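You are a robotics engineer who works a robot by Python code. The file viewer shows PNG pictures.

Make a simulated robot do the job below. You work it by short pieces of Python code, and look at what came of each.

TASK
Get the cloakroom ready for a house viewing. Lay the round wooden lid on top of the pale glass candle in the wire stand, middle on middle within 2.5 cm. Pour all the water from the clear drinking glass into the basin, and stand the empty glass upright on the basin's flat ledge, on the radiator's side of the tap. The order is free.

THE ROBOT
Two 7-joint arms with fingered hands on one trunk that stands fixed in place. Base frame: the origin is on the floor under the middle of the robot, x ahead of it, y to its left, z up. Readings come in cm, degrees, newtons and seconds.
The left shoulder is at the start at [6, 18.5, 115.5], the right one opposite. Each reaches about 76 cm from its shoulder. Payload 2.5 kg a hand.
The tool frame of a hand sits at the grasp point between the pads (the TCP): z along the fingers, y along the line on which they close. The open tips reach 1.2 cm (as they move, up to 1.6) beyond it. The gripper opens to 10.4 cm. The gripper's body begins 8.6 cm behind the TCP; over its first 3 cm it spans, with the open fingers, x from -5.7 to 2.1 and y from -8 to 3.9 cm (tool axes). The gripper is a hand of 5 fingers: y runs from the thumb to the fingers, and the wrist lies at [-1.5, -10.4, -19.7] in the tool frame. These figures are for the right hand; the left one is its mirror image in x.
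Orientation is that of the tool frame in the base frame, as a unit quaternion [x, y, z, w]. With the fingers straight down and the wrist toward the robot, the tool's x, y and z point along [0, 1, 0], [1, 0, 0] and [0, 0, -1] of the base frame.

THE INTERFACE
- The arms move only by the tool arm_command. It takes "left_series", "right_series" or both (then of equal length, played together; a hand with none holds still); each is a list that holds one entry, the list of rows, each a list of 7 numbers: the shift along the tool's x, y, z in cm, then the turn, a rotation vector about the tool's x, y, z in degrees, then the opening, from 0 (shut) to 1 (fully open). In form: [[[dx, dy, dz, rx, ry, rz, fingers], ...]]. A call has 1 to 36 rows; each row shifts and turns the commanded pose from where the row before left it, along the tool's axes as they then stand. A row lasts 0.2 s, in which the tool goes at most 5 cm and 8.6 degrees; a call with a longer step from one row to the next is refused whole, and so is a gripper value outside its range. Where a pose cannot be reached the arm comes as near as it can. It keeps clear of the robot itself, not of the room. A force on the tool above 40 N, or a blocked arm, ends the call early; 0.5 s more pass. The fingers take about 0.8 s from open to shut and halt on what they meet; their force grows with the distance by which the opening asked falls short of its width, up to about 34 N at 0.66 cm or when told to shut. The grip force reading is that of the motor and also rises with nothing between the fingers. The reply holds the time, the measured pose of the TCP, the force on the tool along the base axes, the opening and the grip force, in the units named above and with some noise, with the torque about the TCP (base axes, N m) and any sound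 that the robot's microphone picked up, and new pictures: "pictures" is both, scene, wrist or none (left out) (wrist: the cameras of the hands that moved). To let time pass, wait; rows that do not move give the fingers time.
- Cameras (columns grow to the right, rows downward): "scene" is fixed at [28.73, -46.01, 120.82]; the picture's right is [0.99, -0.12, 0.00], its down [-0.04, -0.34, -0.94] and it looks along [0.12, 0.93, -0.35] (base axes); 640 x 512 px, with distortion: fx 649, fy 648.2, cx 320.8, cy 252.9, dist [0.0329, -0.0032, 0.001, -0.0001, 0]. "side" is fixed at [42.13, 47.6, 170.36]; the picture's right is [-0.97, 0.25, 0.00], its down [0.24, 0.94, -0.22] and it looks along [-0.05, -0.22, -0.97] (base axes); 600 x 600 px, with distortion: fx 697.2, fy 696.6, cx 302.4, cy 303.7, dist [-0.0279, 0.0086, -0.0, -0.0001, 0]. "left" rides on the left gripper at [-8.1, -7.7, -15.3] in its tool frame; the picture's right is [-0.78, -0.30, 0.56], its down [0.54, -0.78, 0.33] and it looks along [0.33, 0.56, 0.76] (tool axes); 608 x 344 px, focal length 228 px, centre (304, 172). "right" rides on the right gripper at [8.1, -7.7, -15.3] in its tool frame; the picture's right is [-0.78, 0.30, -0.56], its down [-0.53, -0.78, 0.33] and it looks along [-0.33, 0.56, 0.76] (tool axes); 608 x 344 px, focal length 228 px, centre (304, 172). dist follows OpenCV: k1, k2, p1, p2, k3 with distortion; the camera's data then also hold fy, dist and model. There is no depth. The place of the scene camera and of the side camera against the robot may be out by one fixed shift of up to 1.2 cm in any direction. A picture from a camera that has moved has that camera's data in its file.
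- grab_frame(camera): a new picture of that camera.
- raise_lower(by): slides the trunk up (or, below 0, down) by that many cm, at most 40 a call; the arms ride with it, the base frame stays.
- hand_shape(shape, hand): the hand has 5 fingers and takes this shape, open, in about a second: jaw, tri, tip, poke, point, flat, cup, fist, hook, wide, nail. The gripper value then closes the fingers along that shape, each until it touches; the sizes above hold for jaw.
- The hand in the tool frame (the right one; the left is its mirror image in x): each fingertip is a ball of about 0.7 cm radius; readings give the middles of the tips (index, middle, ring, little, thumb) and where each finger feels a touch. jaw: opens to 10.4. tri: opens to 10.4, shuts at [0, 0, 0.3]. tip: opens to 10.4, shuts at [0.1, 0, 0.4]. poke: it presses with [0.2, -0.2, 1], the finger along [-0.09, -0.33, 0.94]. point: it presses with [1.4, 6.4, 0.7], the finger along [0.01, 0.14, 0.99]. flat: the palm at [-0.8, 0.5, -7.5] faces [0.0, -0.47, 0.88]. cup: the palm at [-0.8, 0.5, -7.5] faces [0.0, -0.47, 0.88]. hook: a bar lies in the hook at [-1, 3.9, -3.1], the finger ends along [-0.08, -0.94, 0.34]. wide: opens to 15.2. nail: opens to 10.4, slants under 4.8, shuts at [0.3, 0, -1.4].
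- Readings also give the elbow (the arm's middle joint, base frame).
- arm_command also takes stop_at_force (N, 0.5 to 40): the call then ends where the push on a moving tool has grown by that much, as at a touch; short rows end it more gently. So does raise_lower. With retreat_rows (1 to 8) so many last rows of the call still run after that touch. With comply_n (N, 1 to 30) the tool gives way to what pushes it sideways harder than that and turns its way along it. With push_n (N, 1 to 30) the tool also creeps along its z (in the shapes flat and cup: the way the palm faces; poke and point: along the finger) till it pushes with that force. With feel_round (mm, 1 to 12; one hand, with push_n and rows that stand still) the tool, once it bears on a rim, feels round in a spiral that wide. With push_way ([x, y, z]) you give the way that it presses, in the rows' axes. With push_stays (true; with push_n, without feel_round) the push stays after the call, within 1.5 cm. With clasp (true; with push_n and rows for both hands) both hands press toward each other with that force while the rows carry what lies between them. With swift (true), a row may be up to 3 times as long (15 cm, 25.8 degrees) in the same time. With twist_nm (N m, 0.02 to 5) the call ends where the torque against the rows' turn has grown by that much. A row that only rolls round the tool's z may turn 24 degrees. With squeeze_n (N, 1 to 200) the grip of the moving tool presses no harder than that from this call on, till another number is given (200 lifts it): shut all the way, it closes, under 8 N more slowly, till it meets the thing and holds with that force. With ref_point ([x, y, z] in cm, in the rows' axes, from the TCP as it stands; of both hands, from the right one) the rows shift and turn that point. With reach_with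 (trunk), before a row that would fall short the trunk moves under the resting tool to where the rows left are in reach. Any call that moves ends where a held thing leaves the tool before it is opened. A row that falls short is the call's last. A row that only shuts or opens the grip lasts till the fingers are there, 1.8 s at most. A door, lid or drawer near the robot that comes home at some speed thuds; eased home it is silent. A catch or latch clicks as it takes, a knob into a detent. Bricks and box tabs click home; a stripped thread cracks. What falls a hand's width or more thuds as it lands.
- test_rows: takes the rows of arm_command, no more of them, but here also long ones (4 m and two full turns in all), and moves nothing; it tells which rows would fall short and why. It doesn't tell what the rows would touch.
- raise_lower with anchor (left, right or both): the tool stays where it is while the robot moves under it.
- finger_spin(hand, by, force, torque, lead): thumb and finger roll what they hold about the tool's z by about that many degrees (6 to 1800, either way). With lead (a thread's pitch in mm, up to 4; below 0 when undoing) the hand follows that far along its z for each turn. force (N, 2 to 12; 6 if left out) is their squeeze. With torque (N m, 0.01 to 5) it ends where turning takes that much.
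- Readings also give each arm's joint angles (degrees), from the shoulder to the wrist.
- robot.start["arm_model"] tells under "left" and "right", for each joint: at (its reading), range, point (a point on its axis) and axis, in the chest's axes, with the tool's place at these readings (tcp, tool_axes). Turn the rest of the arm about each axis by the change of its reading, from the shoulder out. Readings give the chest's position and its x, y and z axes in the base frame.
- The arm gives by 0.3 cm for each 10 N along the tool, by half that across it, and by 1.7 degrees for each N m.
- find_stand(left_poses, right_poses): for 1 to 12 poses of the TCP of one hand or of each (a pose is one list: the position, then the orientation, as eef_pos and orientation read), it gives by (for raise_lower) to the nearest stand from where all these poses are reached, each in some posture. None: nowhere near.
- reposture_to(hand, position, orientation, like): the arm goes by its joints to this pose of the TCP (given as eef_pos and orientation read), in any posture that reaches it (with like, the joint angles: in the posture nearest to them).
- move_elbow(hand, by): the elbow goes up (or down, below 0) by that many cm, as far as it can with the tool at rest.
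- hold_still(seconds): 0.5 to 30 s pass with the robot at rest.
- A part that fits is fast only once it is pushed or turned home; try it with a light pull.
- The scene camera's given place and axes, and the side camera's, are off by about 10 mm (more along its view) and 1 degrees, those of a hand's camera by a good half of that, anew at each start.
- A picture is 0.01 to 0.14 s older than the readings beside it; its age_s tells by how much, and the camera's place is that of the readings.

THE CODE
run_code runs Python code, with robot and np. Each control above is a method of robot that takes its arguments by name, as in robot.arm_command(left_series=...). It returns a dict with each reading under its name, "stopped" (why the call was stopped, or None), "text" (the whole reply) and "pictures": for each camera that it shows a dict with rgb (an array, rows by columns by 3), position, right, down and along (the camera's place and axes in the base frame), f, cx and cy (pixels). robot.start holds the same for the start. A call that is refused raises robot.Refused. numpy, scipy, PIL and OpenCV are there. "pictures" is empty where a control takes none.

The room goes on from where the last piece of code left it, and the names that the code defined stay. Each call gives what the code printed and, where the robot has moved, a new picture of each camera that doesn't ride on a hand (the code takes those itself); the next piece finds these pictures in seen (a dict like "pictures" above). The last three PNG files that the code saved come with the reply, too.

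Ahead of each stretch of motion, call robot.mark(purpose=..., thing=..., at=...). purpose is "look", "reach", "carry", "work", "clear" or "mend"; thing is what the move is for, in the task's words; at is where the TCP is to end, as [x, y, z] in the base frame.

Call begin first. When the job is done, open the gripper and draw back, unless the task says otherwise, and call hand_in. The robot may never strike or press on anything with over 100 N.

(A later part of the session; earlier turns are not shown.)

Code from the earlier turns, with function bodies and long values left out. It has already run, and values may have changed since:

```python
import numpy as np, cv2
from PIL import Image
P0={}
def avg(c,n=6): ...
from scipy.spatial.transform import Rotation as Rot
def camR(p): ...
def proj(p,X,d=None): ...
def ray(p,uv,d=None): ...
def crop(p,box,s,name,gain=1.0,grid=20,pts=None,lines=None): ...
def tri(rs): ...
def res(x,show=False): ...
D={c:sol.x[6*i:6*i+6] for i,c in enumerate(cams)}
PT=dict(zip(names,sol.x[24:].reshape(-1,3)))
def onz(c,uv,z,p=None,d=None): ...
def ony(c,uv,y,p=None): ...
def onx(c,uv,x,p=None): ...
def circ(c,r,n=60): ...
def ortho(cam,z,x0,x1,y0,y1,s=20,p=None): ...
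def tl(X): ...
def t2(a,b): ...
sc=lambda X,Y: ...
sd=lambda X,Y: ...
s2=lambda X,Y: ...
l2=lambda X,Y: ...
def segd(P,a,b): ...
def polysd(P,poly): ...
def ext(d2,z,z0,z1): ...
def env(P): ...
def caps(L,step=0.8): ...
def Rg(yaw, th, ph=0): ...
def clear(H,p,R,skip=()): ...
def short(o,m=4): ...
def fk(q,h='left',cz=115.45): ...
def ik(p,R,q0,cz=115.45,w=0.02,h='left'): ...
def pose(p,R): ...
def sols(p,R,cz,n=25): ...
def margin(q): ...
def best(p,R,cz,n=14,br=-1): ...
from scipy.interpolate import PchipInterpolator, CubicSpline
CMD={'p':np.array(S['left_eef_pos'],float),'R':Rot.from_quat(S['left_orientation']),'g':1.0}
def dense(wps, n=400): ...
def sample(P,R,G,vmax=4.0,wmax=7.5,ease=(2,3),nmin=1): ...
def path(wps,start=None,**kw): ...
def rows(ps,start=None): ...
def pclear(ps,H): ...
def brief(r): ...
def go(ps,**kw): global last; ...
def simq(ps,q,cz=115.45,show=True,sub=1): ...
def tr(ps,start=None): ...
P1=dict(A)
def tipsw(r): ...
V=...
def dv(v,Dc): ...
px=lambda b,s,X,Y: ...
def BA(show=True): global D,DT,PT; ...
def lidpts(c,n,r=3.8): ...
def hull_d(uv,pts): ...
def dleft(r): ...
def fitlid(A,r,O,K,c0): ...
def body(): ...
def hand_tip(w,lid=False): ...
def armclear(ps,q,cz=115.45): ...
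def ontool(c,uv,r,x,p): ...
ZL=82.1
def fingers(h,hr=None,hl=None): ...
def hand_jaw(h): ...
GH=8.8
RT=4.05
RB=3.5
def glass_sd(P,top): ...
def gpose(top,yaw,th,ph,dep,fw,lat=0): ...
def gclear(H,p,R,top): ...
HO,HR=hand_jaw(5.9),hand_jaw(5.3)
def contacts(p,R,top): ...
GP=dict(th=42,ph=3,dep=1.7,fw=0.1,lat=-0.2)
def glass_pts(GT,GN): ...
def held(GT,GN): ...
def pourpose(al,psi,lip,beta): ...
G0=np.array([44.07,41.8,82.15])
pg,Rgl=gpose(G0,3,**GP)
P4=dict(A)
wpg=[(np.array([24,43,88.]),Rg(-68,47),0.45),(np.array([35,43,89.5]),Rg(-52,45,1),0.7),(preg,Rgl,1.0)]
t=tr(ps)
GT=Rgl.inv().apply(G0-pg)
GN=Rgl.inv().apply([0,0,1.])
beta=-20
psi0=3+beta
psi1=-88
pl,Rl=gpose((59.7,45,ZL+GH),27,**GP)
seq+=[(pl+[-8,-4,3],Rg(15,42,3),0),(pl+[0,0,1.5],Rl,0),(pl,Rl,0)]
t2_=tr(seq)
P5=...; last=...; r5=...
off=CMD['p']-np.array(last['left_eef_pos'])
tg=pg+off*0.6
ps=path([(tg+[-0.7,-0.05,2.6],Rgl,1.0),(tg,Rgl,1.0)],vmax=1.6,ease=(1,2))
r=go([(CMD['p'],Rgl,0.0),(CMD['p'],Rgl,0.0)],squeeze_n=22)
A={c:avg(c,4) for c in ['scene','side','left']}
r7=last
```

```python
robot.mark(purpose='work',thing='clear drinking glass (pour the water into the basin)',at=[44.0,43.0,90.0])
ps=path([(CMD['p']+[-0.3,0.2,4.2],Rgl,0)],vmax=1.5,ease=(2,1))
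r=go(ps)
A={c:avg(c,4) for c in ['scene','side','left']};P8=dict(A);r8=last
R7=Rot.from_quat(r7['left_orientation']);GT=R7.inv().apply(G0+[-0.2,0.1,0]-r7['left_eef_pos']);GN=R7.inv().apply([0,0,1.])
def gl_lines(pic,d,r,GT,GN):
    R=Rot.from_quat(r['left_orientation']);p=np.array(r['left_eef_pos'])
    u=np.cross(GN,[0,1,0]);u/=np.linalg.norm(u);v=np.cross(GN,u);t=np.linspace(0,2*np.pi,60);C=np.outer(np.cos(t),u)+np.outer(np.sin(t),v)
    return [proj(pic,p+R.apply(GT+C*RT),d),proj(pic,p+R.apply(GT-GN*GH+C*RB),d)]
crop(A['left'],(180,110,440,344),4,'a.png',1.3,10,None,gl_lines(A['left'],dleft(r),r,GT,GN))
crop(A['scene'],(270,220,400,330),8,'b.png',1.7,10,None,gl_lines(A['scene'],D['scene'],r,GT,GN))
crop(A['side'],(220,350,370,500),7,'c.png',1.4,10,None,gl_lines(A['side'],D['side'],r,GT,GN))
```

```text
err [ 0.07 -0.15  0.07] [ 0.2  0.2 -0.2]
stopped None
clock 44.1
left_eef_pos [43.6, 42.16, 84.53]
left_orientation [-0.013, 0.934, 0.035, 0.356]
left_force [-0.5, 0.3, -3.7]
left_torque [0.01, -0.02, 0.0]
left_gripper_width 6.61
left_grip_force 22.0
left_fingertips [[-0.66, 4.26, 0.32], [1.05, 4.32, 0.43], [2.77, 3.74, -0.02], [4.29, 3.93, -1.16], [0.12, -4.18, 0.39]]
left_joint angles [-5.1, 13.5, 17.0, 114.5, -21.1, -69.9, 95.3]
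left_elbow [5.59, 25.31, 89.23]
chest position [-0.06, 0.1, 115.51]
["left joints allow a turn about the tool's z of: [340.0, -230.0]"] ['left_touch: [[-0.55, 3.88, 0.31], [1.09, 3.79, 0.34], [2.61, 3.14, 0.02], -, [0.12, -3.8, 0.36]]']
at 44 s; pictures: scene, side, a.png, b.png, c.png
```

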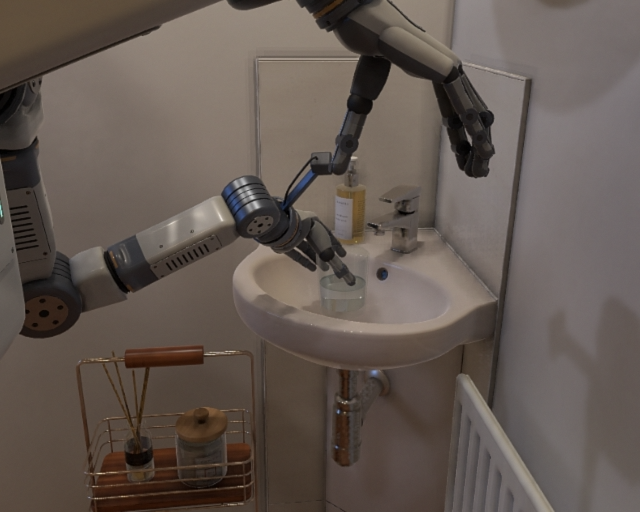

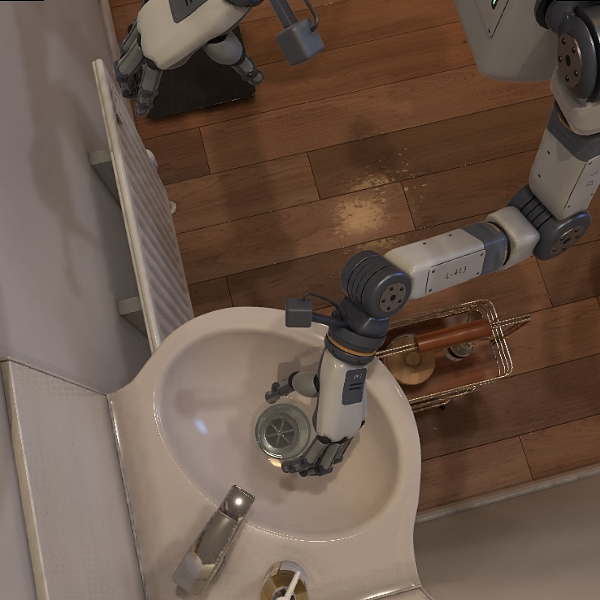

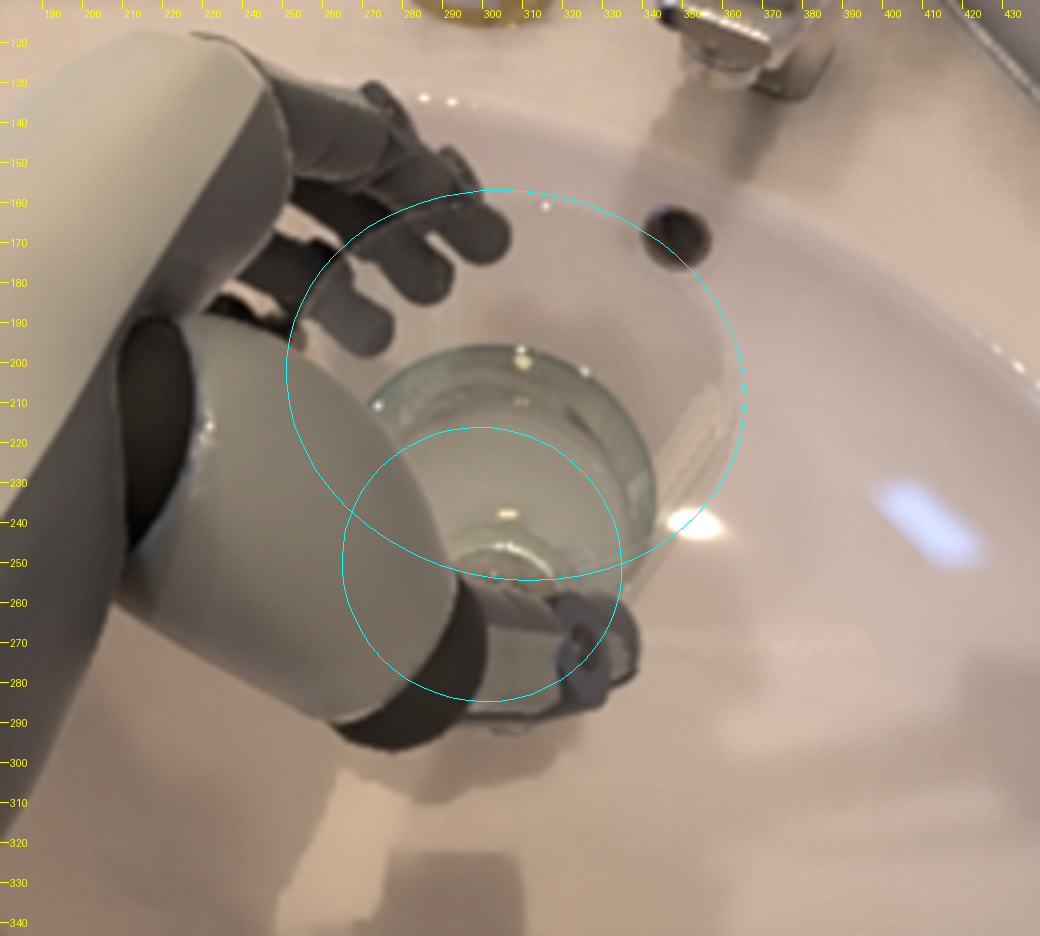

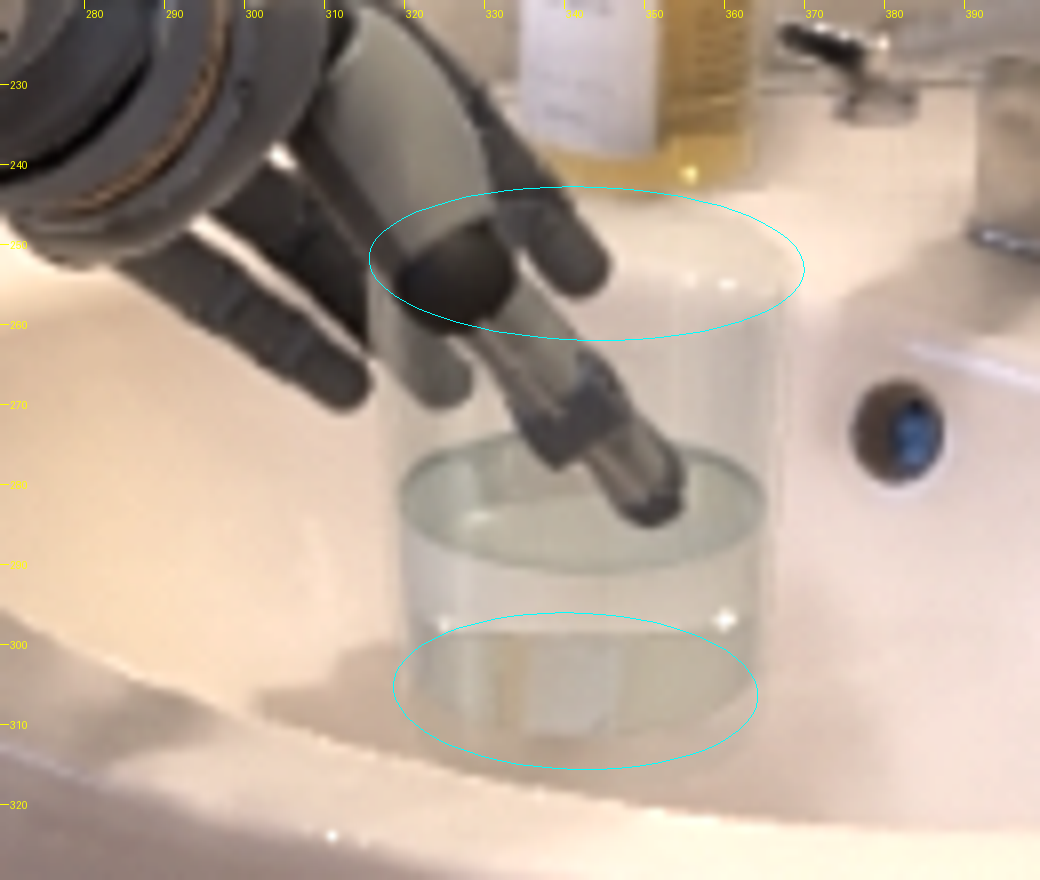

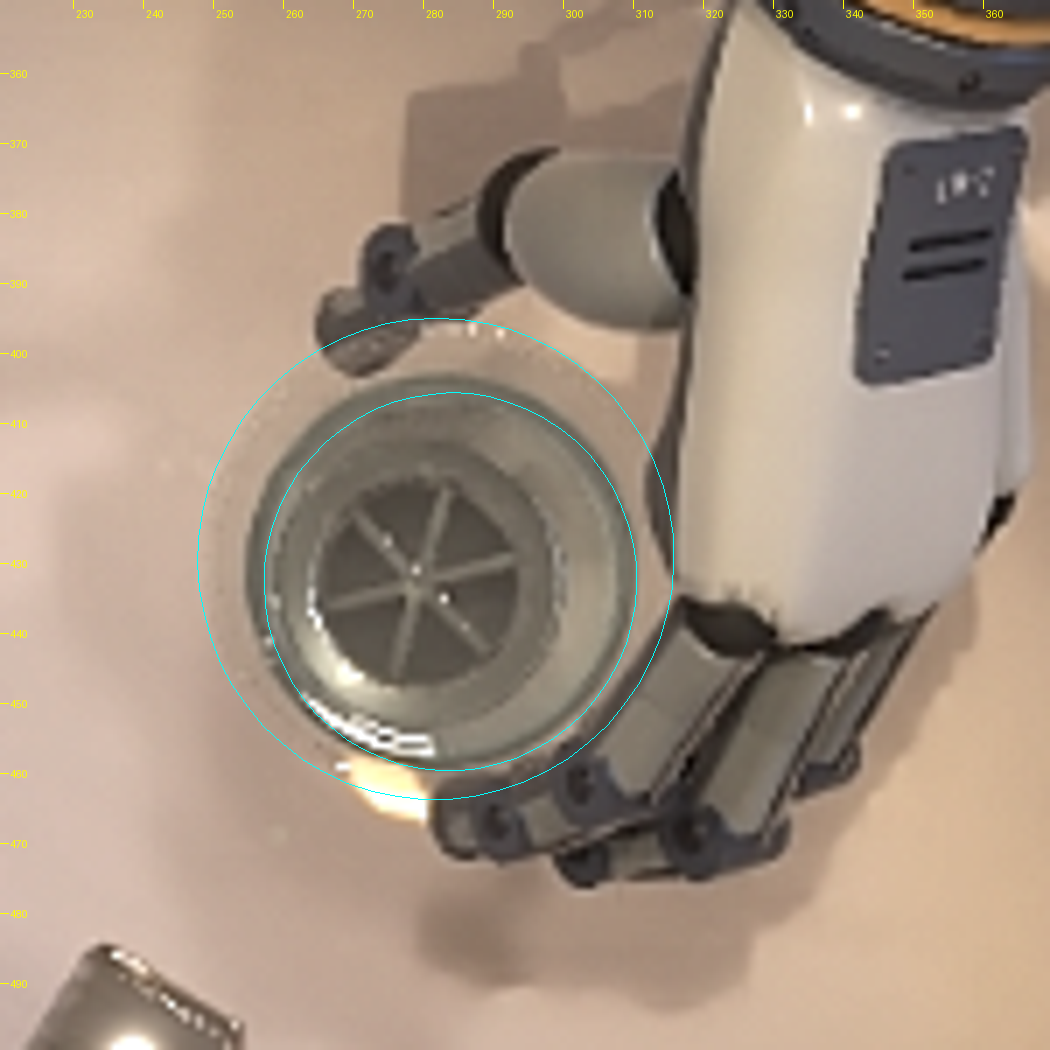

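```python
GH=9.0
HG=held(GT,GN)
beta=-20
Rb=Rot.from_euler('z',-beta,degrees=True)*Rg(0,GP['th'],GP['ph']);lt=GT+Rb.inv().apply([RT,0,0])
lip0=CMD['p']+Rgl.apply(lt);print(lip0)
aK=[0,25,50,80,113]
psiK=[-17,-36,-55,-75,-88]
lipK=np.array([lip0,[46.3,40,86.6],[45,39.6,85.4],[44.3,39.5,84.9],[44,39.5,84.8]])
fpsi=PchipInterpolator(aK,psiK);flip=PchipInterpolator(aK,lipK)
PP=lambda a:pourpose(a,float(fpsi(a)),flip(a),beta)
al=[2.5,7,12.5,18,23.5,29,34,39,43.5,47.5,51]+list(np.arange(54,90,3.0))+[90.5,94.5,98.5,102.5,106.5,110,112,113]
ps=[PP(a) for a in al]
R_=np.array(rows(ps));print(len(ps),np.linalg.norm(R_[:,:3],axis=1).max(),np.linalg.norm(R_[:,3:6],axis=1).round(1))
print(pclear(ps,HG));qn=np.array(last['left_joint angles']);print(armclear(ps,qn));print(tr(ps))
qs=simq(ps[::3],qn)
# how far the hand stays from the falling stream
P,rr,nn=HG;m=nn!='glass'
for a in (50,65,80,95,113):
    p,R,_=PP(a);W=p+R.apply(P[m]);L=flip(a);d=Rot.from_euler('z',float(fpsi(a)),degrees=True).apply([1,0,0])
    v=segd(W,L,L+3*d+[0,0,-11])-rr[m];print(a,'stream gap',v.min().round(1),nn[m][v.argmin()],'lands near',(L+3*d)[:2].round(1))
```

```text
[47.28435741 41.19829386 86.50561413]
31 0.47472443303916084 [3.1 5.7 6.9 6.9 6.9 6.9 6.3 6.3 5.7 5.  4.3 3.7 3.7 3.7 3.7 3.7 3.6 3.6
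 3.5 3.4 3.4 3.3 3.3 3.8 4.4 4.3 4.3 4.2 3.7 2.1 1. ]
basin:2.1(glass@0) tap:1.8(glass@25)
 | margin 27 end [  1.  49. -32. 113. -48. -79.  29.] elbow [ 8. 38. 97.]
every row is in reach
[43.4 42.3 84.7] [ -5.  15.  17. 115. -19. -72.  93.] 0.0 [ 6. 26. 89.]
[42.8 42.4 85.9] [ -3.  25.  15. 116. -10. -81.  77.] 0.0 [ 7. 30. 91.]
[42.6 42.8 86.8] [ -1.  34.  10. 116.  -5. -85.  63.] 0.0 [ 8. 34. 93.]
[42.6 42.9 87. ] [ -1.  40.   4. 116.  -5. -85.  54.] 0.0 [ 8. 36. 95.]
[42.8 42.9 87.4] [  0.  44.  -1. 116.  -6. -85.  49.] 0.0 [ 8. 37. 96.]
[43.1 42.7 87.8] [  1.  46.  -6. 116.  -9. -84.  44.] 0.0 [ 8. 38. 97.]
[43.4 42.3 88.2] [  1.  49. -11. 117. -14. -82.  40.] 0.0 [ 8. 38. 97.]
[43.7 41.9 88.6] [  1.  50. -16. 117. -20. -81.  36.] 0.0 [ 8. 39. 98.]
[43.8 41.2 88.9] [  1.  50. -22. 117. -29. -80.  33.] 0.0 [ 8. 39. 98.]
[43.9 40.4 89.1] [  1.  50. -29. 115. -41. -79.  31.] 0.0 [ 8. 39. 97.]
[43.9 39.9 89.2] [  1.  50. -33. 113. -47. -79.  29.] 0.0 [ 8. 38. 97.]
50 stream gap 4.7 th2 lands near [46.7 37.1]
65 stream gap 4.7 th2 lands near [45.8 36.8]
80 stream gap 4.7 th2 lands near [45.1 36.6]
95 stream gap 4.7 th2 lands near [44.5 36.5]
113 stream gap 4.7 th2 lands near [44.1 36.5]
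at 44 s; pictures: scene, side
```

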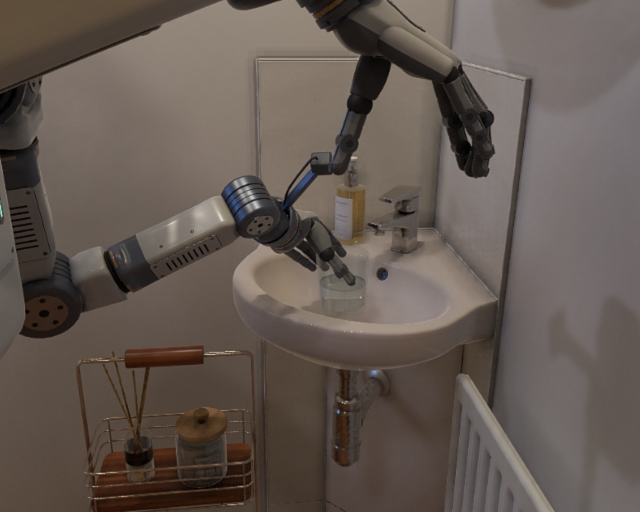

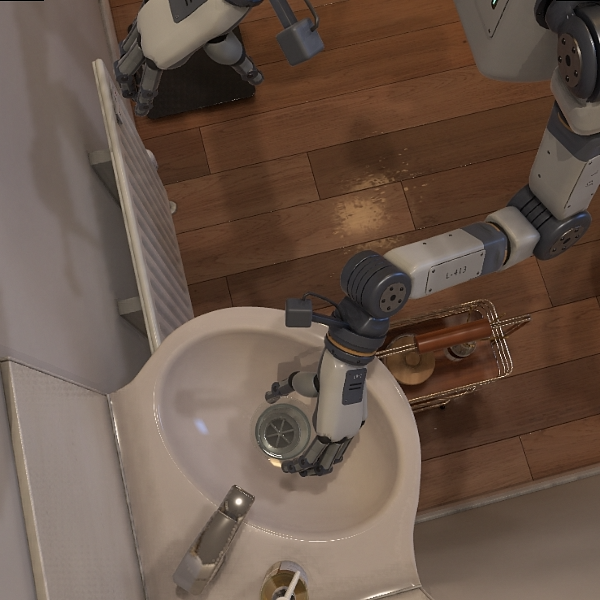

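```python
lipK=np.array([lip0,[46.1,40,86.6],[44.6,39.6,85.4],[43.6,39.4,84.9],[43.2,39.4,84.8]]);flip=PchipInterpolator(aK,lipK)
ps=[PP(a) for a in al]+[PP(113)]*5
print(len(ps),pclear(ps,HG));t=tr(ps);print(t)
if t.startswith('every'):
    robot.mark(purpose='work',thing='clear drinking glass (pour the water into the basin)',at=[float(x) for x in ps[-1][0].round(1)])
    r=go(ps);print(r.get('left_mean force'))
    A={c:avg(c,3) for c in ['scene','side','left']};P9=dict(A);r9=last
    crop(A['left'],(180,110,440,344),4,'a.png',1.3,10)
    crop(A['scene'],(260,170,420,340),6,'b.png',1.7,10,None,gl_lines(A['scene'],D['scene'],r,GT,GN))
    crop(A['side'],(200,330,380,520),6,'c.png',1.4,10)
```

```text
36 basin:2.0(glass@0) tap:2.6(glass@24)
every row is in reach
err [ 0.07 -0.12 -0.09] [ 0.3  0.4 -0.2]
stopped None
clock 51.6
left_eef_pos [43.22, 39.64, 89.11]
left_orientation [0.548, 0.58, 0.526, -0.295]
left_force [-0.2, -0.2, -2.4]
left_torque [-0.09, 0.04, 0.0]
left_gripper_width 6.66
left_grip_force 22.0
left_fingertips [[-0.69, 4.32, 0.32], [1.05, 4.32, 0.43], [2.7, 3.62, -0.05], [4.29, 3.93, -1.16], [0.02, -4.19, 0.26]]
left_joint angles [0.7, 50.4, -33.5, 113.7, -47.7, -80.1, 30.0]
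left_elbow [8.1, 38.74, 97.88]
chest position [0.0, -0.02, 115.61]
["left joints allow a turn about the tool's z of: [210.0, -160.0]"] ['left_touch: [[-0.79, 3.79, 0.27], [1.1, 3.85, 0.28], [2.49, 3.15, 0.07], -, [0.04, -3.75, 0.26]]']
[-0.03, -0.01, -2.63]
at 52 s; pictures: scene, side, a.png, b.png, c.png
```

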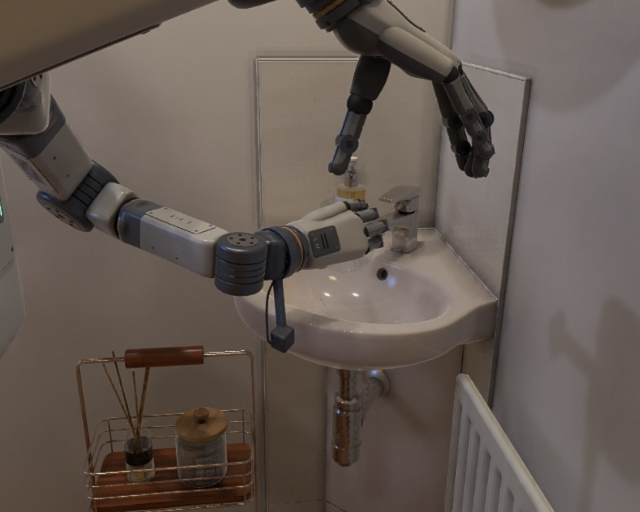

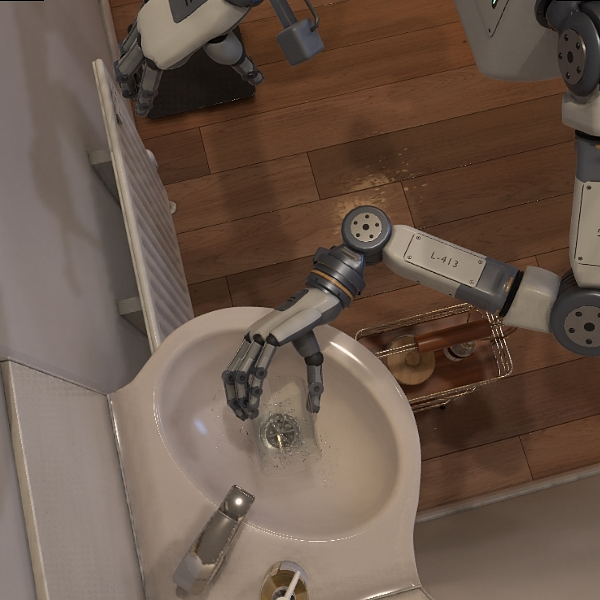

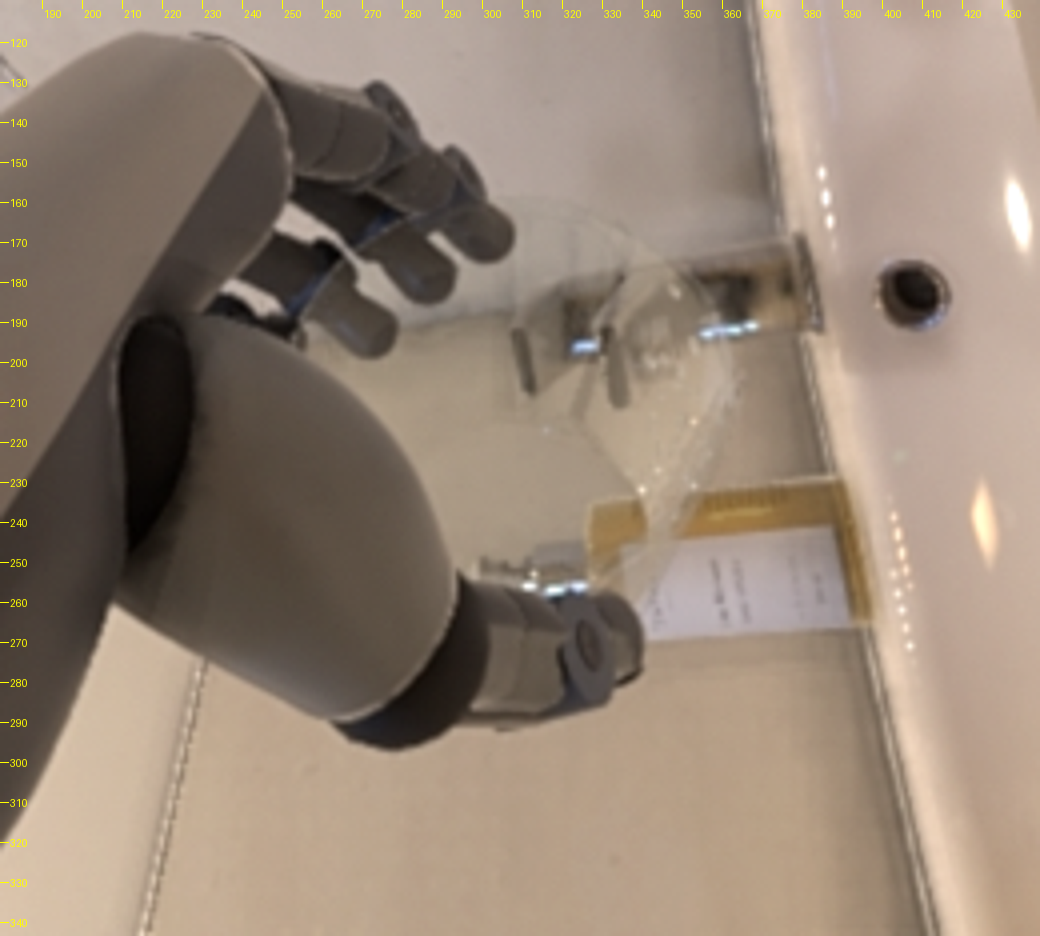

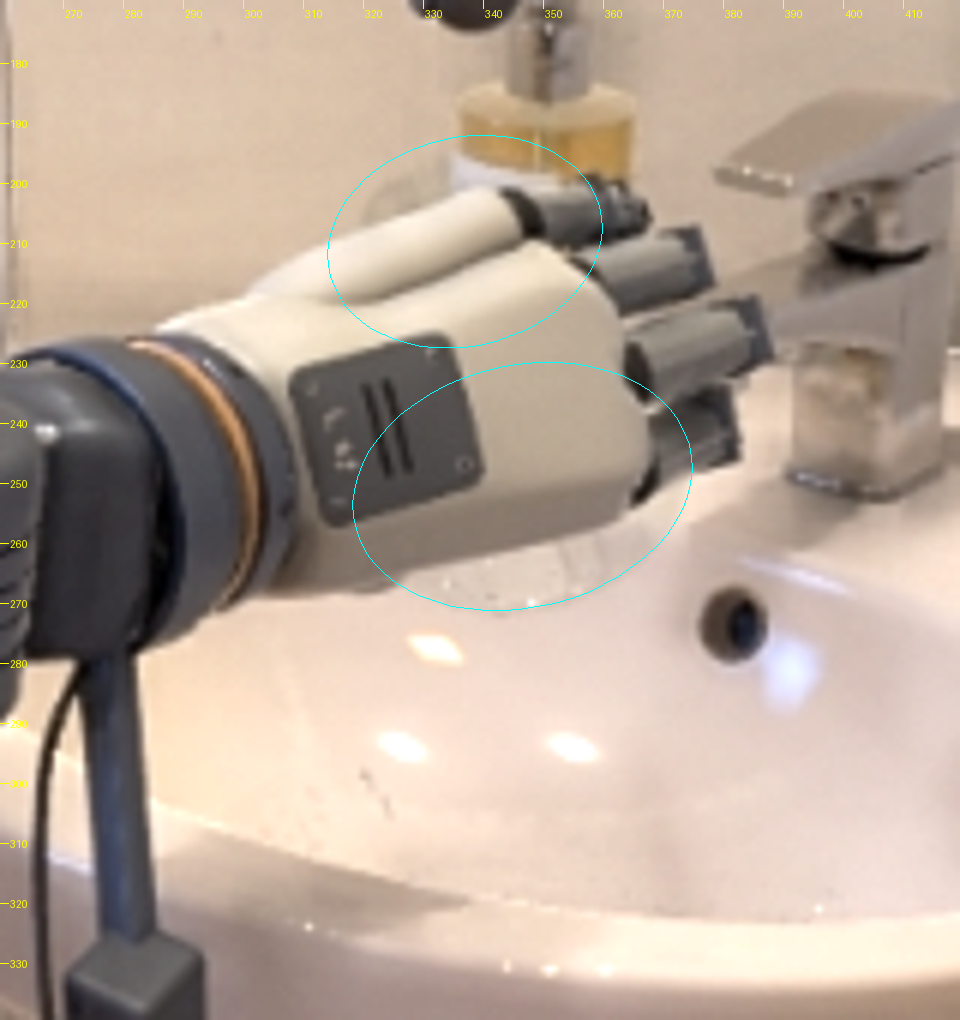

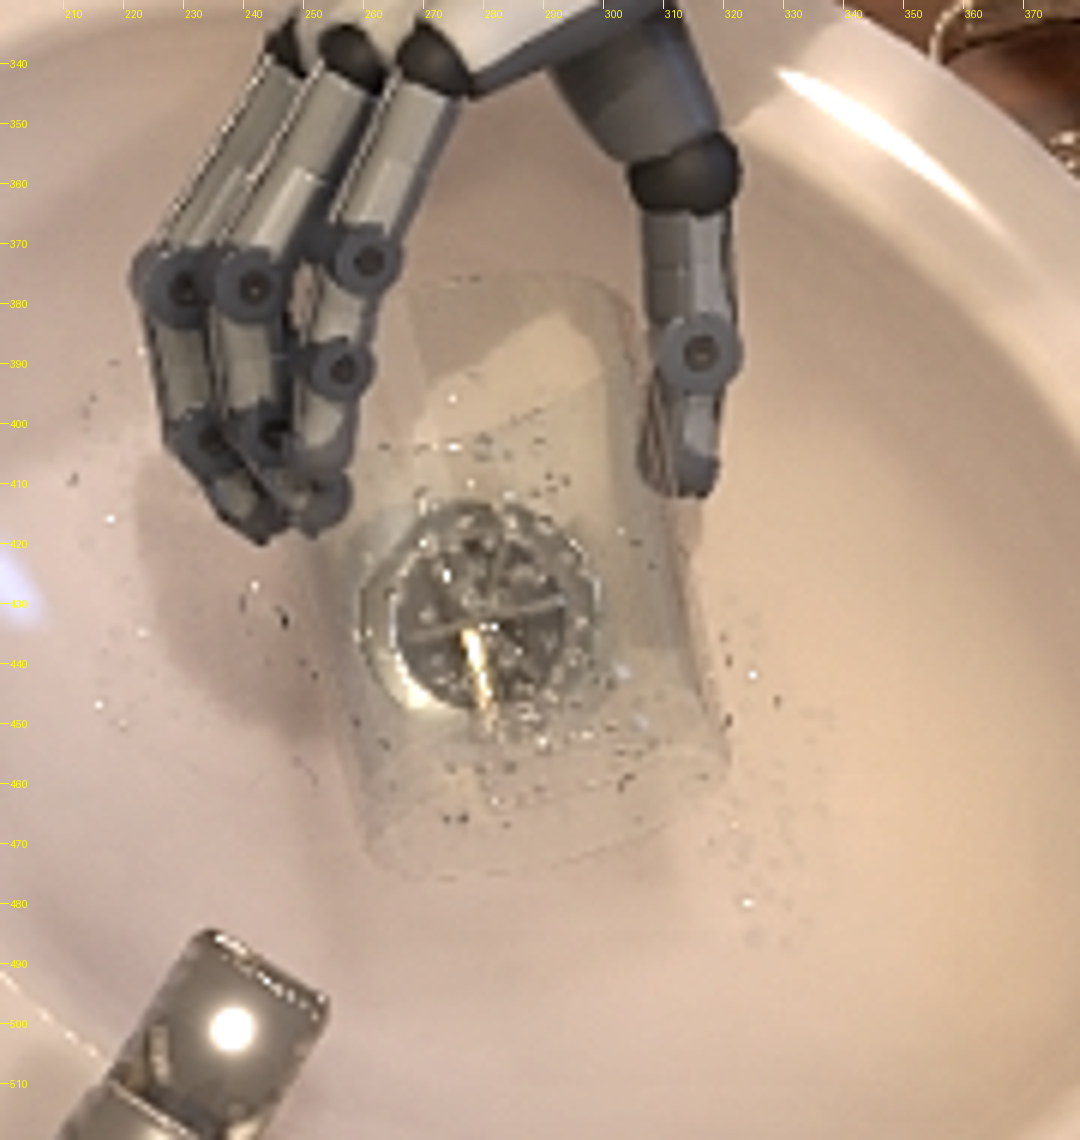

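```python
import time
F1={c:robot.grab_frame(camera=c) for c in ['left','scene']}
print([F1[c].get('clock') for c in F1])
time.sleep(1.0)
A={c:avg(c,5) for c in ['scene','side','left']}
def enh(p,box,s,name):
    a=p['rgb'][box[1]:box[3],box[0]:box[2]].astype(float);lo,hi=np.percentile(a,[8,99.8]);a=np.clip((a-lo)/(hi-lo),0,1)*255
    Image.fromarray(a.astype(np.uint8)).resize(((box[2]-box[0])*s,(box[3]-box[1])*s),Image.BICUBIC).save(name)
enh(A['left'],(295,150,385,275),8,'a.png')
enh(A['scene'],(310,240,390,300),12,'b.png')
enh(A['side'],(200,350,360,510),6,'c.png')
```

```text
[None, None]
at 52 s; pictures: a.png, b.png, c.png
```

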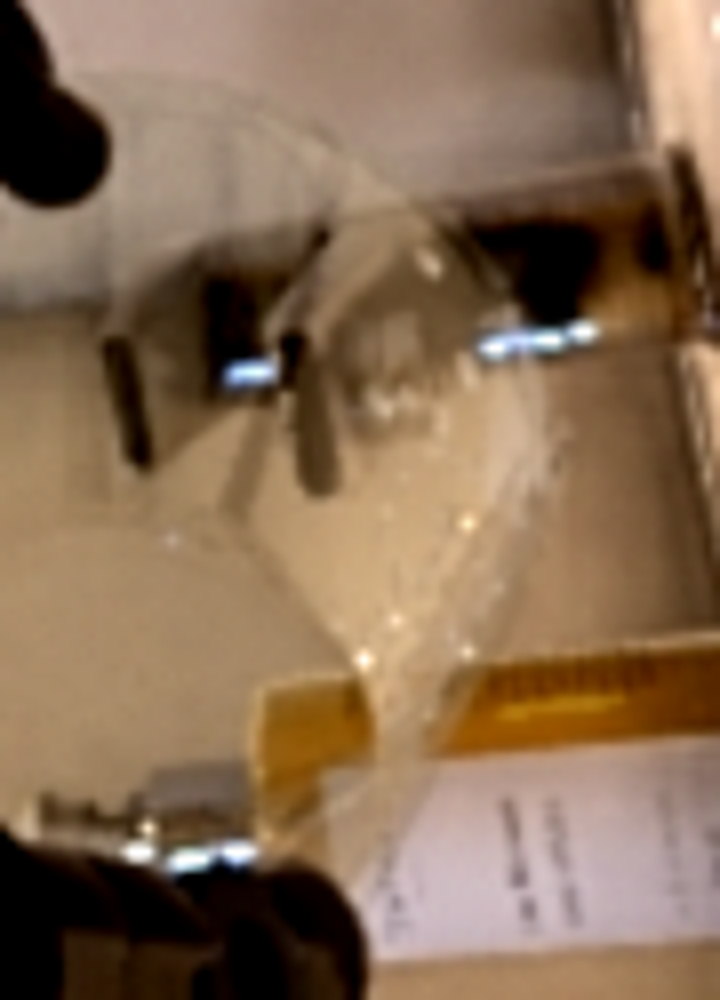

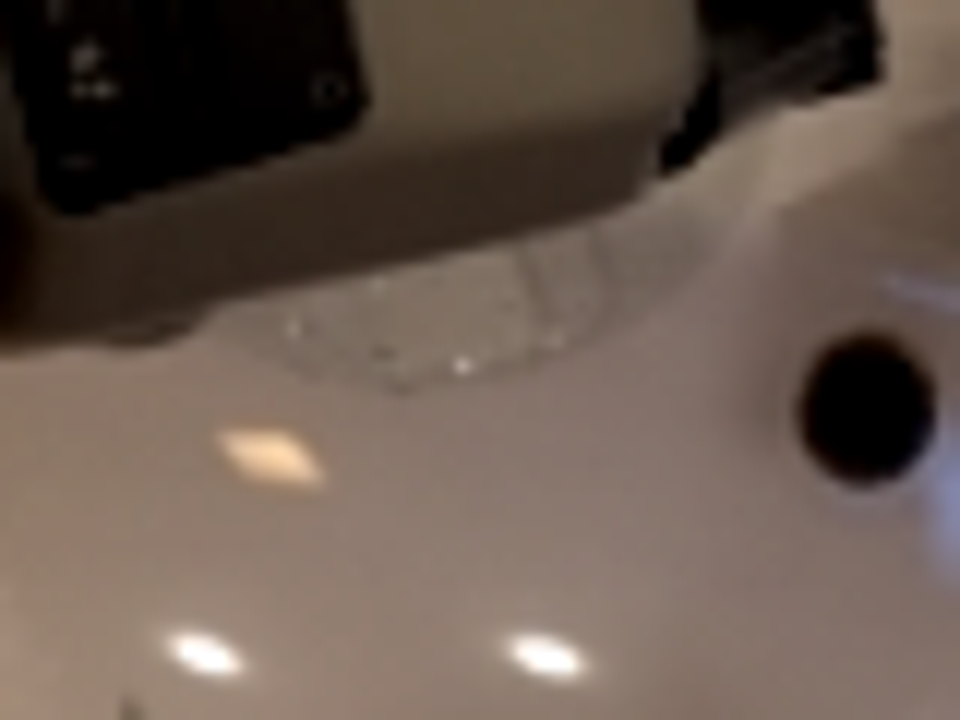

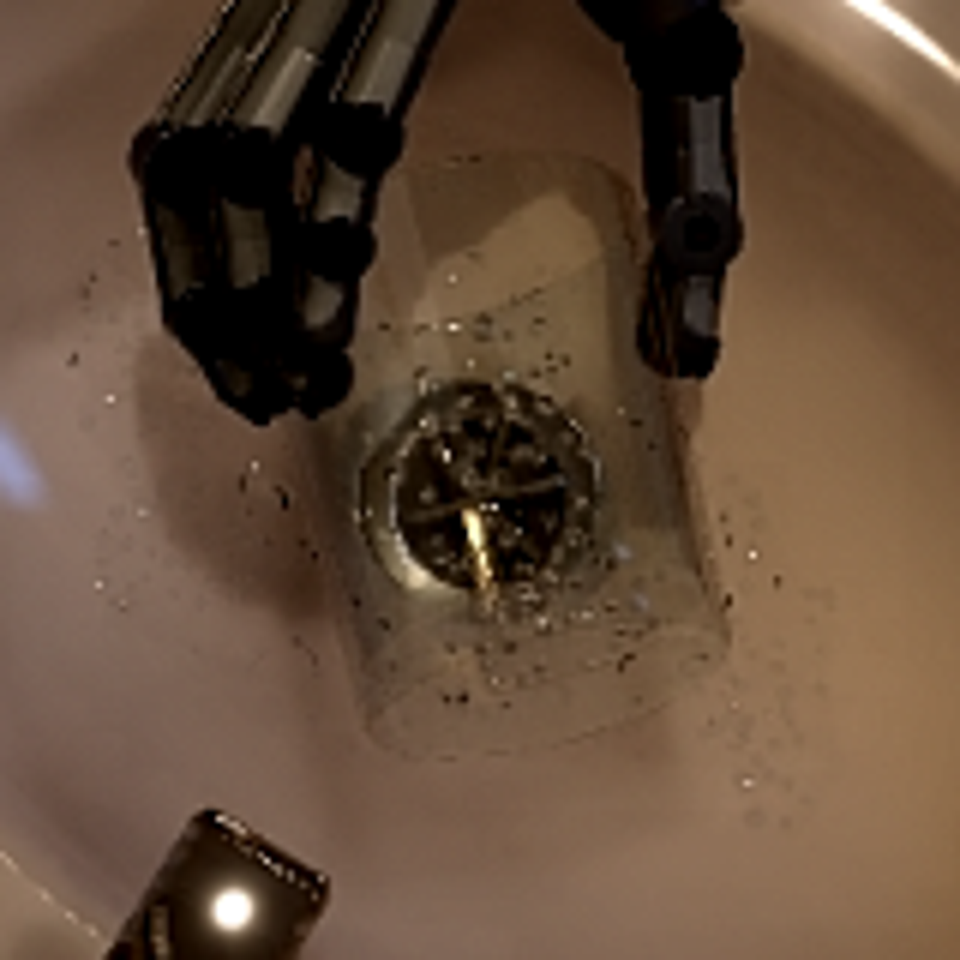

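```python
for n,X,Y,x in [('thIP',702,352,.85),('thMP',685,175,0),('mPIP',183,287,1.85),('mDIP',208,440,1.8),('rPIP',255,287,3.5),('rDIP',272,432,3.45),('lPIP',369,262,5.0),('lDIP',343,369,5.0),('lMCP',440,55,4.4),('rMCP',352,58,2.9),('ltip',322,445,4.3),('thtip',680,465,0)]:
    print(n,ontool('side',px((200,330),6,X,Y),r9,x,P9['side']))
for n,X,Y,x in [('thIP',388,265,-.85),('thMP',505,210,-0.3),('iPIP',583,783,-1.65),('iDIP',497,823,-1.35),('mPIP',692,835,0.3),('mDIP',586,862,0.35),('mPIP2',765,840,1.6),('rPIP',835,770,2.8)]:
    print(n,ontool('side',px((220,350),7,X,Y),r8,x,P8['side']))
V['l5']=(P5['left'],'left',Rot.from_quat(r5['left_orientation']));D['l5']=dv('l5',DT)
def t3(*a): return tri([ray(V[c][0],uv,D[c]) for c,uv in a]).round(2)
print('spout tip R',t3(('scene',px((360,175),8,172,405)),('side',px((100,380),5,670,523)),('l5',px((180,110),4,800,90))))
print('spout tip L',t3(('scene',px((360,175),8,55,385)),('side',px((100,380),5,777,590)),('l5',px((180,110),4,692,58))))
print('lever back R',t3(('scene',px((360,175),8,487,92)),('side',px((100,380),5,362,990)),('l1',(336.5,86.5))))
print('tile corner',t3(('scene',(527,80)),('side',(4,361))))
crop(P0['side'],(0,340,160,600),4,'a.png',1.4,20,None,[proj(P0['side'],np.array([[x,33,112.5],[x,55,112.5]]),D['side']) for x in (64.1,)]+[proj(P0['side'],np.array([[64.1,33,82.1],[64.1,60,82.1]]),D['side'])])
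Image.fromarray(ortho('side',82.1,45,66,30,60,36,P4['side'])).save('b.png')
Image.fromarray(ortho('l1',82.1,45,66,30,60,36,P1['left'])).save('c.png')
```

```text
thIP [ 0.85 -4.43 -1.93]
thMP [ 0.   -4.37 -5.31]
mPIP [ 1.85  6.03 -3.85]
mDIP [ 1.8   5.56 -0.96]
rPIP [ 3.5   5.03 -4.05]
rDIP [ 3.45  4.72 -1.36]
lPIP [ 5.    3.27 -4.64]
lDIP [ 5.    3.75 -2.72]
lMCP [ 4.4   1.77 -8.27]
rMCP [ 2.9   3.05 -8.11]
ltip [ 4.3   3.98 -1.23]
thtip [ 0.   -4.26  0.44]
thIP [-0.85 -4.83 -2.06]
thMP [-0.3  -4.87 -4.71]
iPIP [-1.65  4.66 -3.94]
iDIP [-1.35  4.74 -1.25]
mPIP [ 0.3   5.93 -3.99]
mDIP [ 0.35  5.73 -1.21]
mPIP2 [ 1.6   6.33 -4.27]
rPIP [ 2.8   5.57 -5.15]
spout tip R [50.2  47.1  89.08]
spout tip L [48.27 49.05 88.84]
lever back R [58.22 54.78 93.07]
tile corner [ 64.55  32.45 112.38]
at 52 s; pictures: a.png, b.png, c.png
```

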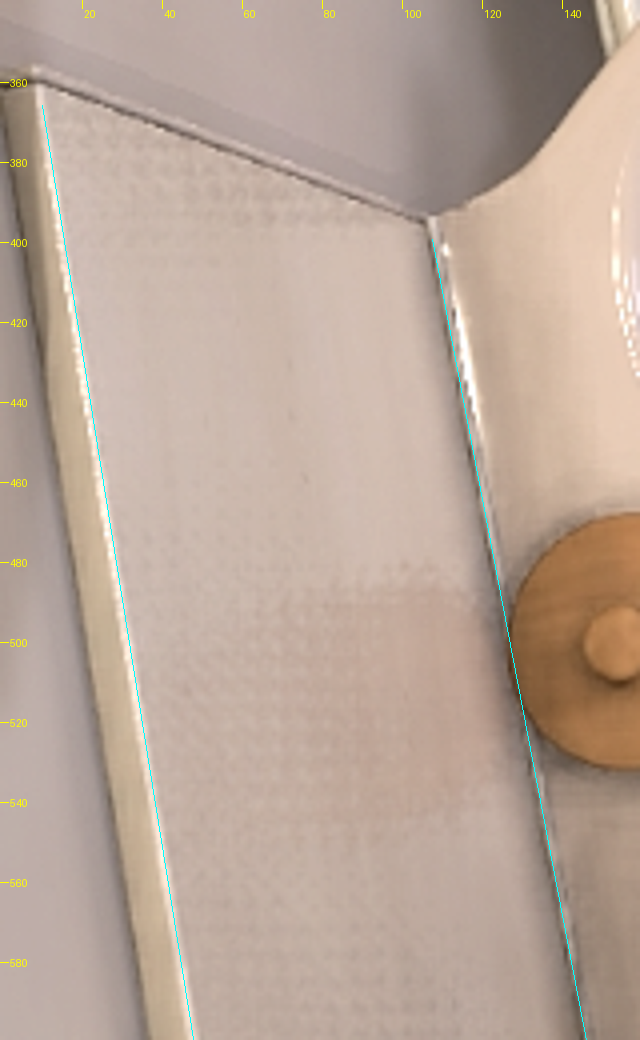

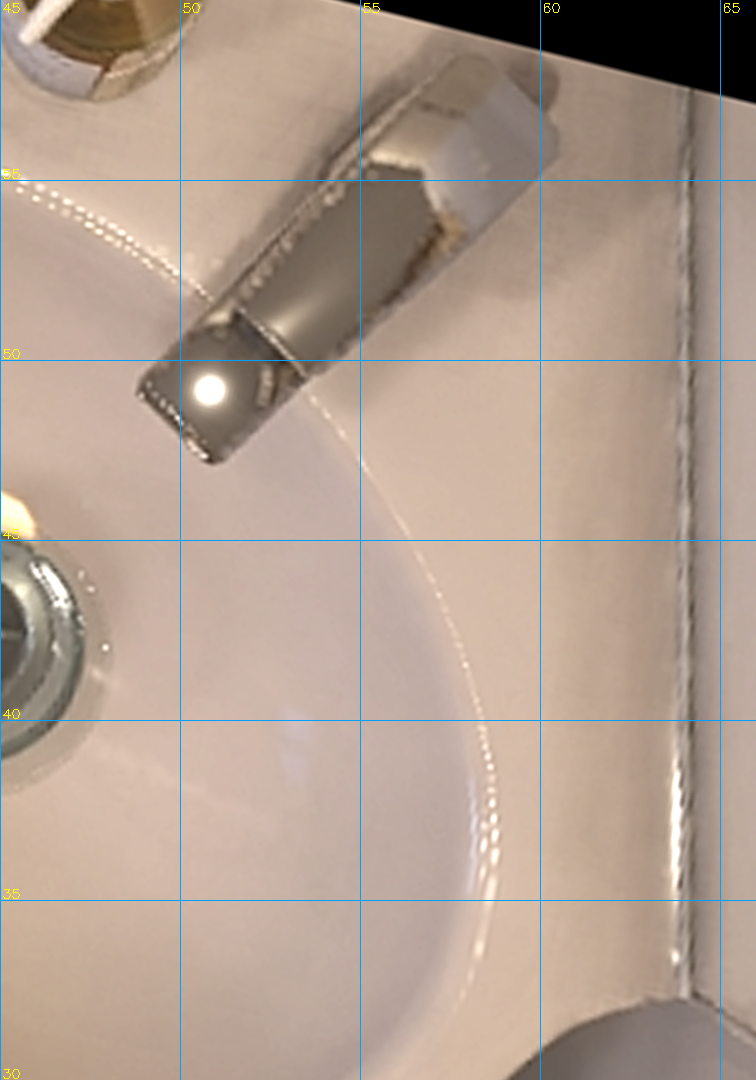

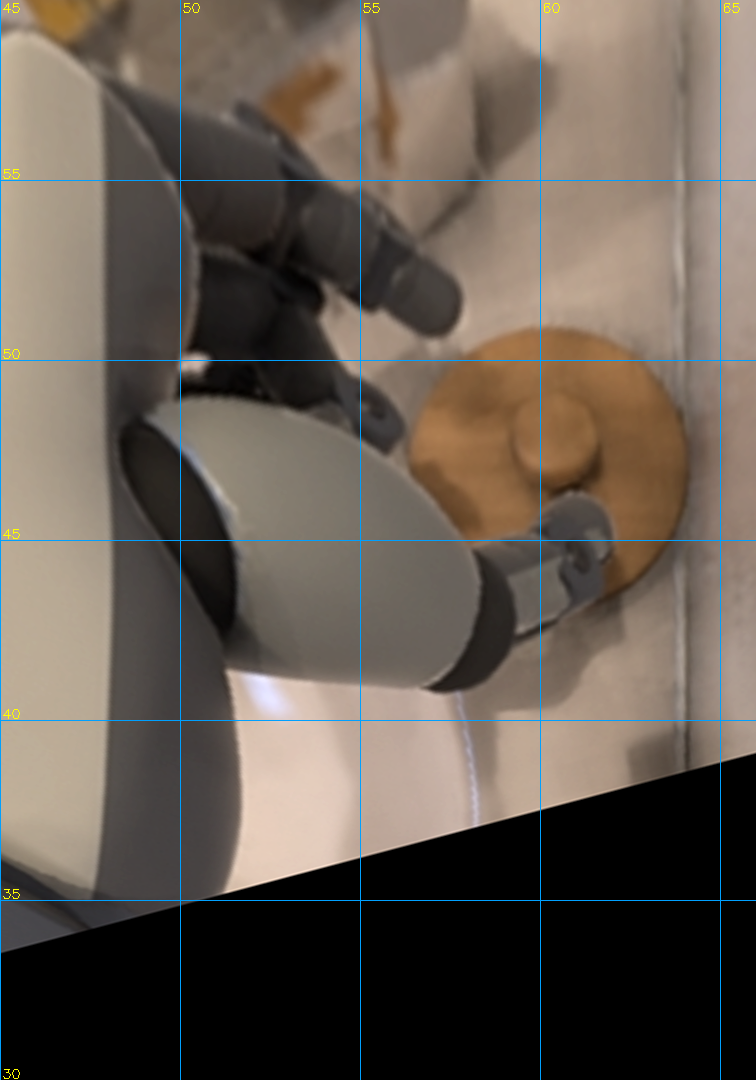

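```python
def fingers(h,hr=None,hl=None):
    hr=h if hr is None else hr;hl=h if hl is None else hl
    it=lambda h,v:np.interp(h,[2.9,4.25,5.95],v)
    F={'idx':[(-1.1,2.9,-7.8),(-0.9,it(h,[4.1,4.6,4.45]),-3.7),(-0.7,it(h,[3.75,4.7,5.3]),-1.2),(-0.6,h,0.35)],
       'mid':[(1.1,3.1,-8.4),(1.1,it(h,[5.3,6.0,6.45]),-4.0),(1.1,it(h,[4.4,5.6,6.6]),-1.1),(1.1,h,0.4)],
       'ring':[(2.8,2.9,-8.2),(2.8,it(hr,[4.7,5.3,5.6]),-4.2),(2.8,it(hr,[4.1,5.1,5.9]),-1.5),(2.8,hr,0)],
       'lit':[(4.3,2.0,-8.1),(4.3,it(hl,[3,3.4,3.9]),-4.6),(4.3,it(hl,[3.2,3.9,4.8]),-2.8),(4.3,hl-.1,it(hl,[-1.2,-1.3,-1.9]))],
       'th':[(-0.3,-3.5,-7.5),(0,-it(h,[4.4,4.6,4.5]),-5),(0,-it(h,[3.8,4.65,5.45]),-1.95),(0,-h,0.25)]}
    L=[]
    for k,J in F.items():
        rr=[1.5,1.1,.82,.75] if k=='th' else [.95,.8,.72,.7]
        for i in range(3): L.append((k+str(i),J[i],J[i+1],rr[i],rr[i+1]))
    return L
def held(GT,GN):
    P,r,n=caps(body()+fingers(4.3,3.7,4.0),0.6);Q=glass_pts(GT,GN);return np.r_[P,Q],np.r_[r,np.zeros(len(Q))],np.r_[n,['glass']*len(Q)]
HG=held(GT,GN);HRel=hand_jaw(5.0)
def clear2(H,p,R):
    P,r,n=H;d=env(p+R.apply(P));return {k:(round(float((v-r).min()),2),str(n[(v-r).argmin()])) for k,v in d.items() if k in('wall','tap')}
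for y in [44.5,45,45.5]:
    for yaw in [18,22,26,30,34]:
        R=Rg(yaw,42,3);p=np.array([59.7,y,ZL+GH])-R.apply(GT);print(y,yaw,'open',clear2(HRel,p,R),'held',clear2(HG,p,R))
```

```text
44.5 18 open {'wall': (1.81, 'th2'), 'tap': (0.78, 'mid0')} held {'wall': (0.36, 'glass'), 'tap': (0.95, 'mid0')}
44.5 22 open {'wall': (1.49, 'th2'), 'tap': (0.83, 'mid0')} held {'wall': (0.38, 'glass'), 'tap': (1.01, 'mid0')}
44.5 26 open {'wall': (1.17, 'th2'), 'tap': (0.91, 'mid0')} held {'wall': (0.36, 'glass'), 'tap': (1.09, 'mid0')}
44.5 30 open {'wall': (0.87, 'th2'), 'tap': (1.03, 'mid0')} held {'wall': (0.35, 'glass'), 'tap': (1.21, 'mid0')}
44.5 34 open {'wall': (0.58, 'th2'), 'tap': (1.18, 'mid0')} held {'wall': (0.36, 'glass'), 'tap': (1.36, 'mid0')}
45 18 open {'wall': (1.81, 'th2'), 'tap': (0.43, 'mid0')} held {'wall': (0.36, 'glass'), 'tap': (0.59, 'mid0')}
45 22 open {'wall': (1.49, 'th2'), 'tap': (0.47, 'mid0')} held {'wall': (0.38, 'glass'), 'tap': (0.65, 'mid0')}
45 26 open {'wall': (1.17, 'th2'), 'tap': (0.56, 'mid0')} held {'wall': (0.36, 'glass'), 'tap': (0.73, 'mid0')}
45 30 open {'wall': (0.87, 'th2'), 'tap': (0.67, 'mid0')} held {'wall': (0.35, 'glass'), 'tap': (0.85, 'mid0')}
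45 34 open {'wall': (0.58, 'th2'), 'tap': (0.81, 'mid0')} held {'wall': (0.36, 'glass'), 'tap': (1.0, 'mid0')}
45.5 18 open {'wall': (1.81, 'th2'), 'tap': (0.07, 'mid0')} held {'wall': (0.36, 'glass'), 'tap': (0.23, 'mid0')}
45.5 22 open {'wall': (1.49, 'th2'), 'tap': (0.12, 'mid0')} held {'wall': (0.38, 'glass'), 'tap': (0.29, 'mid0')}
45.5 26 open {'wall': (1.17, 'th2'), 'tap': (0.2, 'mid0')} held {'wall': (0.36, 'glass'), 'tap': (0.37, 'mid0')}
45.5 30 open {'wall': (0.87, 'th2'), 'tap': (0.31, 'mid0')} held {'wall': (0.35, 'glass'), 'tap': (0.49, 'mid0')}
45.5 34 open {'wall': (0.58, 'th2'), 'tap': (0.46, 'mid0')} held {'wall': (0.36, 'glass'), 'tap': (0.64, 'mid0')}
at 52 s; pictures: none, as the robot has not moved
```

```python
def attop(top,R): return np.array(top,float)-R.apply(GT),R,0.0
Rl=Rg(31,42,3);TOP=np.array([59.7,44.9,ZL+GH])
wp=[attop((45.0,40,89.5),PP(75)[1]),attop((48.5,39.3,91.2),pourpose(35,-33,(0,0,0),beta)[1]),attop((54.3,40,92.8),Rot.from_euler('y',5,degrees=True)*Rg(22,42,3)),attop(TOP+[-0.7,-0.9,1.3],Rl)]
ps=path(wp,vmax=2.2,wmax=7.6,ease=(2,4))
print(len(ps),pclear(ps,HG));print(armclear(ps,np.array(last['left_joint angles'])));t=tr(ps+[attop(TOP,Rl)]);print(t)
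for i,(p,R,g) in enumerate(ps):
    if i>9: print(i,(p+R.apply(GT)).round(1),short(clear(HG,p,R),3.5))
```

```text
25 wall:1.1(glass@24) basin:1.3(glass@23) tap:1.2(mid0@24)
wall:7.7(fore@24) | margin 17 end [ 48.  11.  -0.  55. -45. -85. 124.] elbow [27. 24. 99.]
every row is in reach
10 [47.  39.4 90.5] tap:2.7(mid2)
11 [47.5 39.2 90.8] tap:2.7(mid2)
12 [48.  39.2 91. ] tap:2.6(mid2)
13 [48.5 39.3 91.2] tap:2.5(mid2)
14 [49.1 39.4 91.5] tap:2.4(idx2)
15 [49.8 39.6 91.8] tap:2.3(idx2)
16 [50.6 39.7 92.2] tap:2.2(mid2)
17 [51.6 39.8 92.5] tap:2.0(mid2)
18 [52.8 39.9 92.7] basin:3.0(glass) tap:2.0(mid2)
19 [54.2 40.  92.8] basin:1.8(glass) tap:2.0(mid1)
20 [55.9 41.1 92.7] basin:1.4(glass) tap:2.0(mid1)
21 [57.2 42.2 92.6] wall:2.9(glass) basin:1.4(glass) tap:1.9(mid1)
22 [58.1 43.1 92.5] wall:2.0(glass) basin:1.4(glass) tap:1.6(mid1)
23 [58.7 43.7 92.4] wall:1.4(glass) basin:1.3(glass) tap:1.4(mid0)
24 [59.  44.  92.4] wall:1.1(glass) basin:1.3(glass) tap:1.2(mid0)
at 52 s; pictures: scene, side
```

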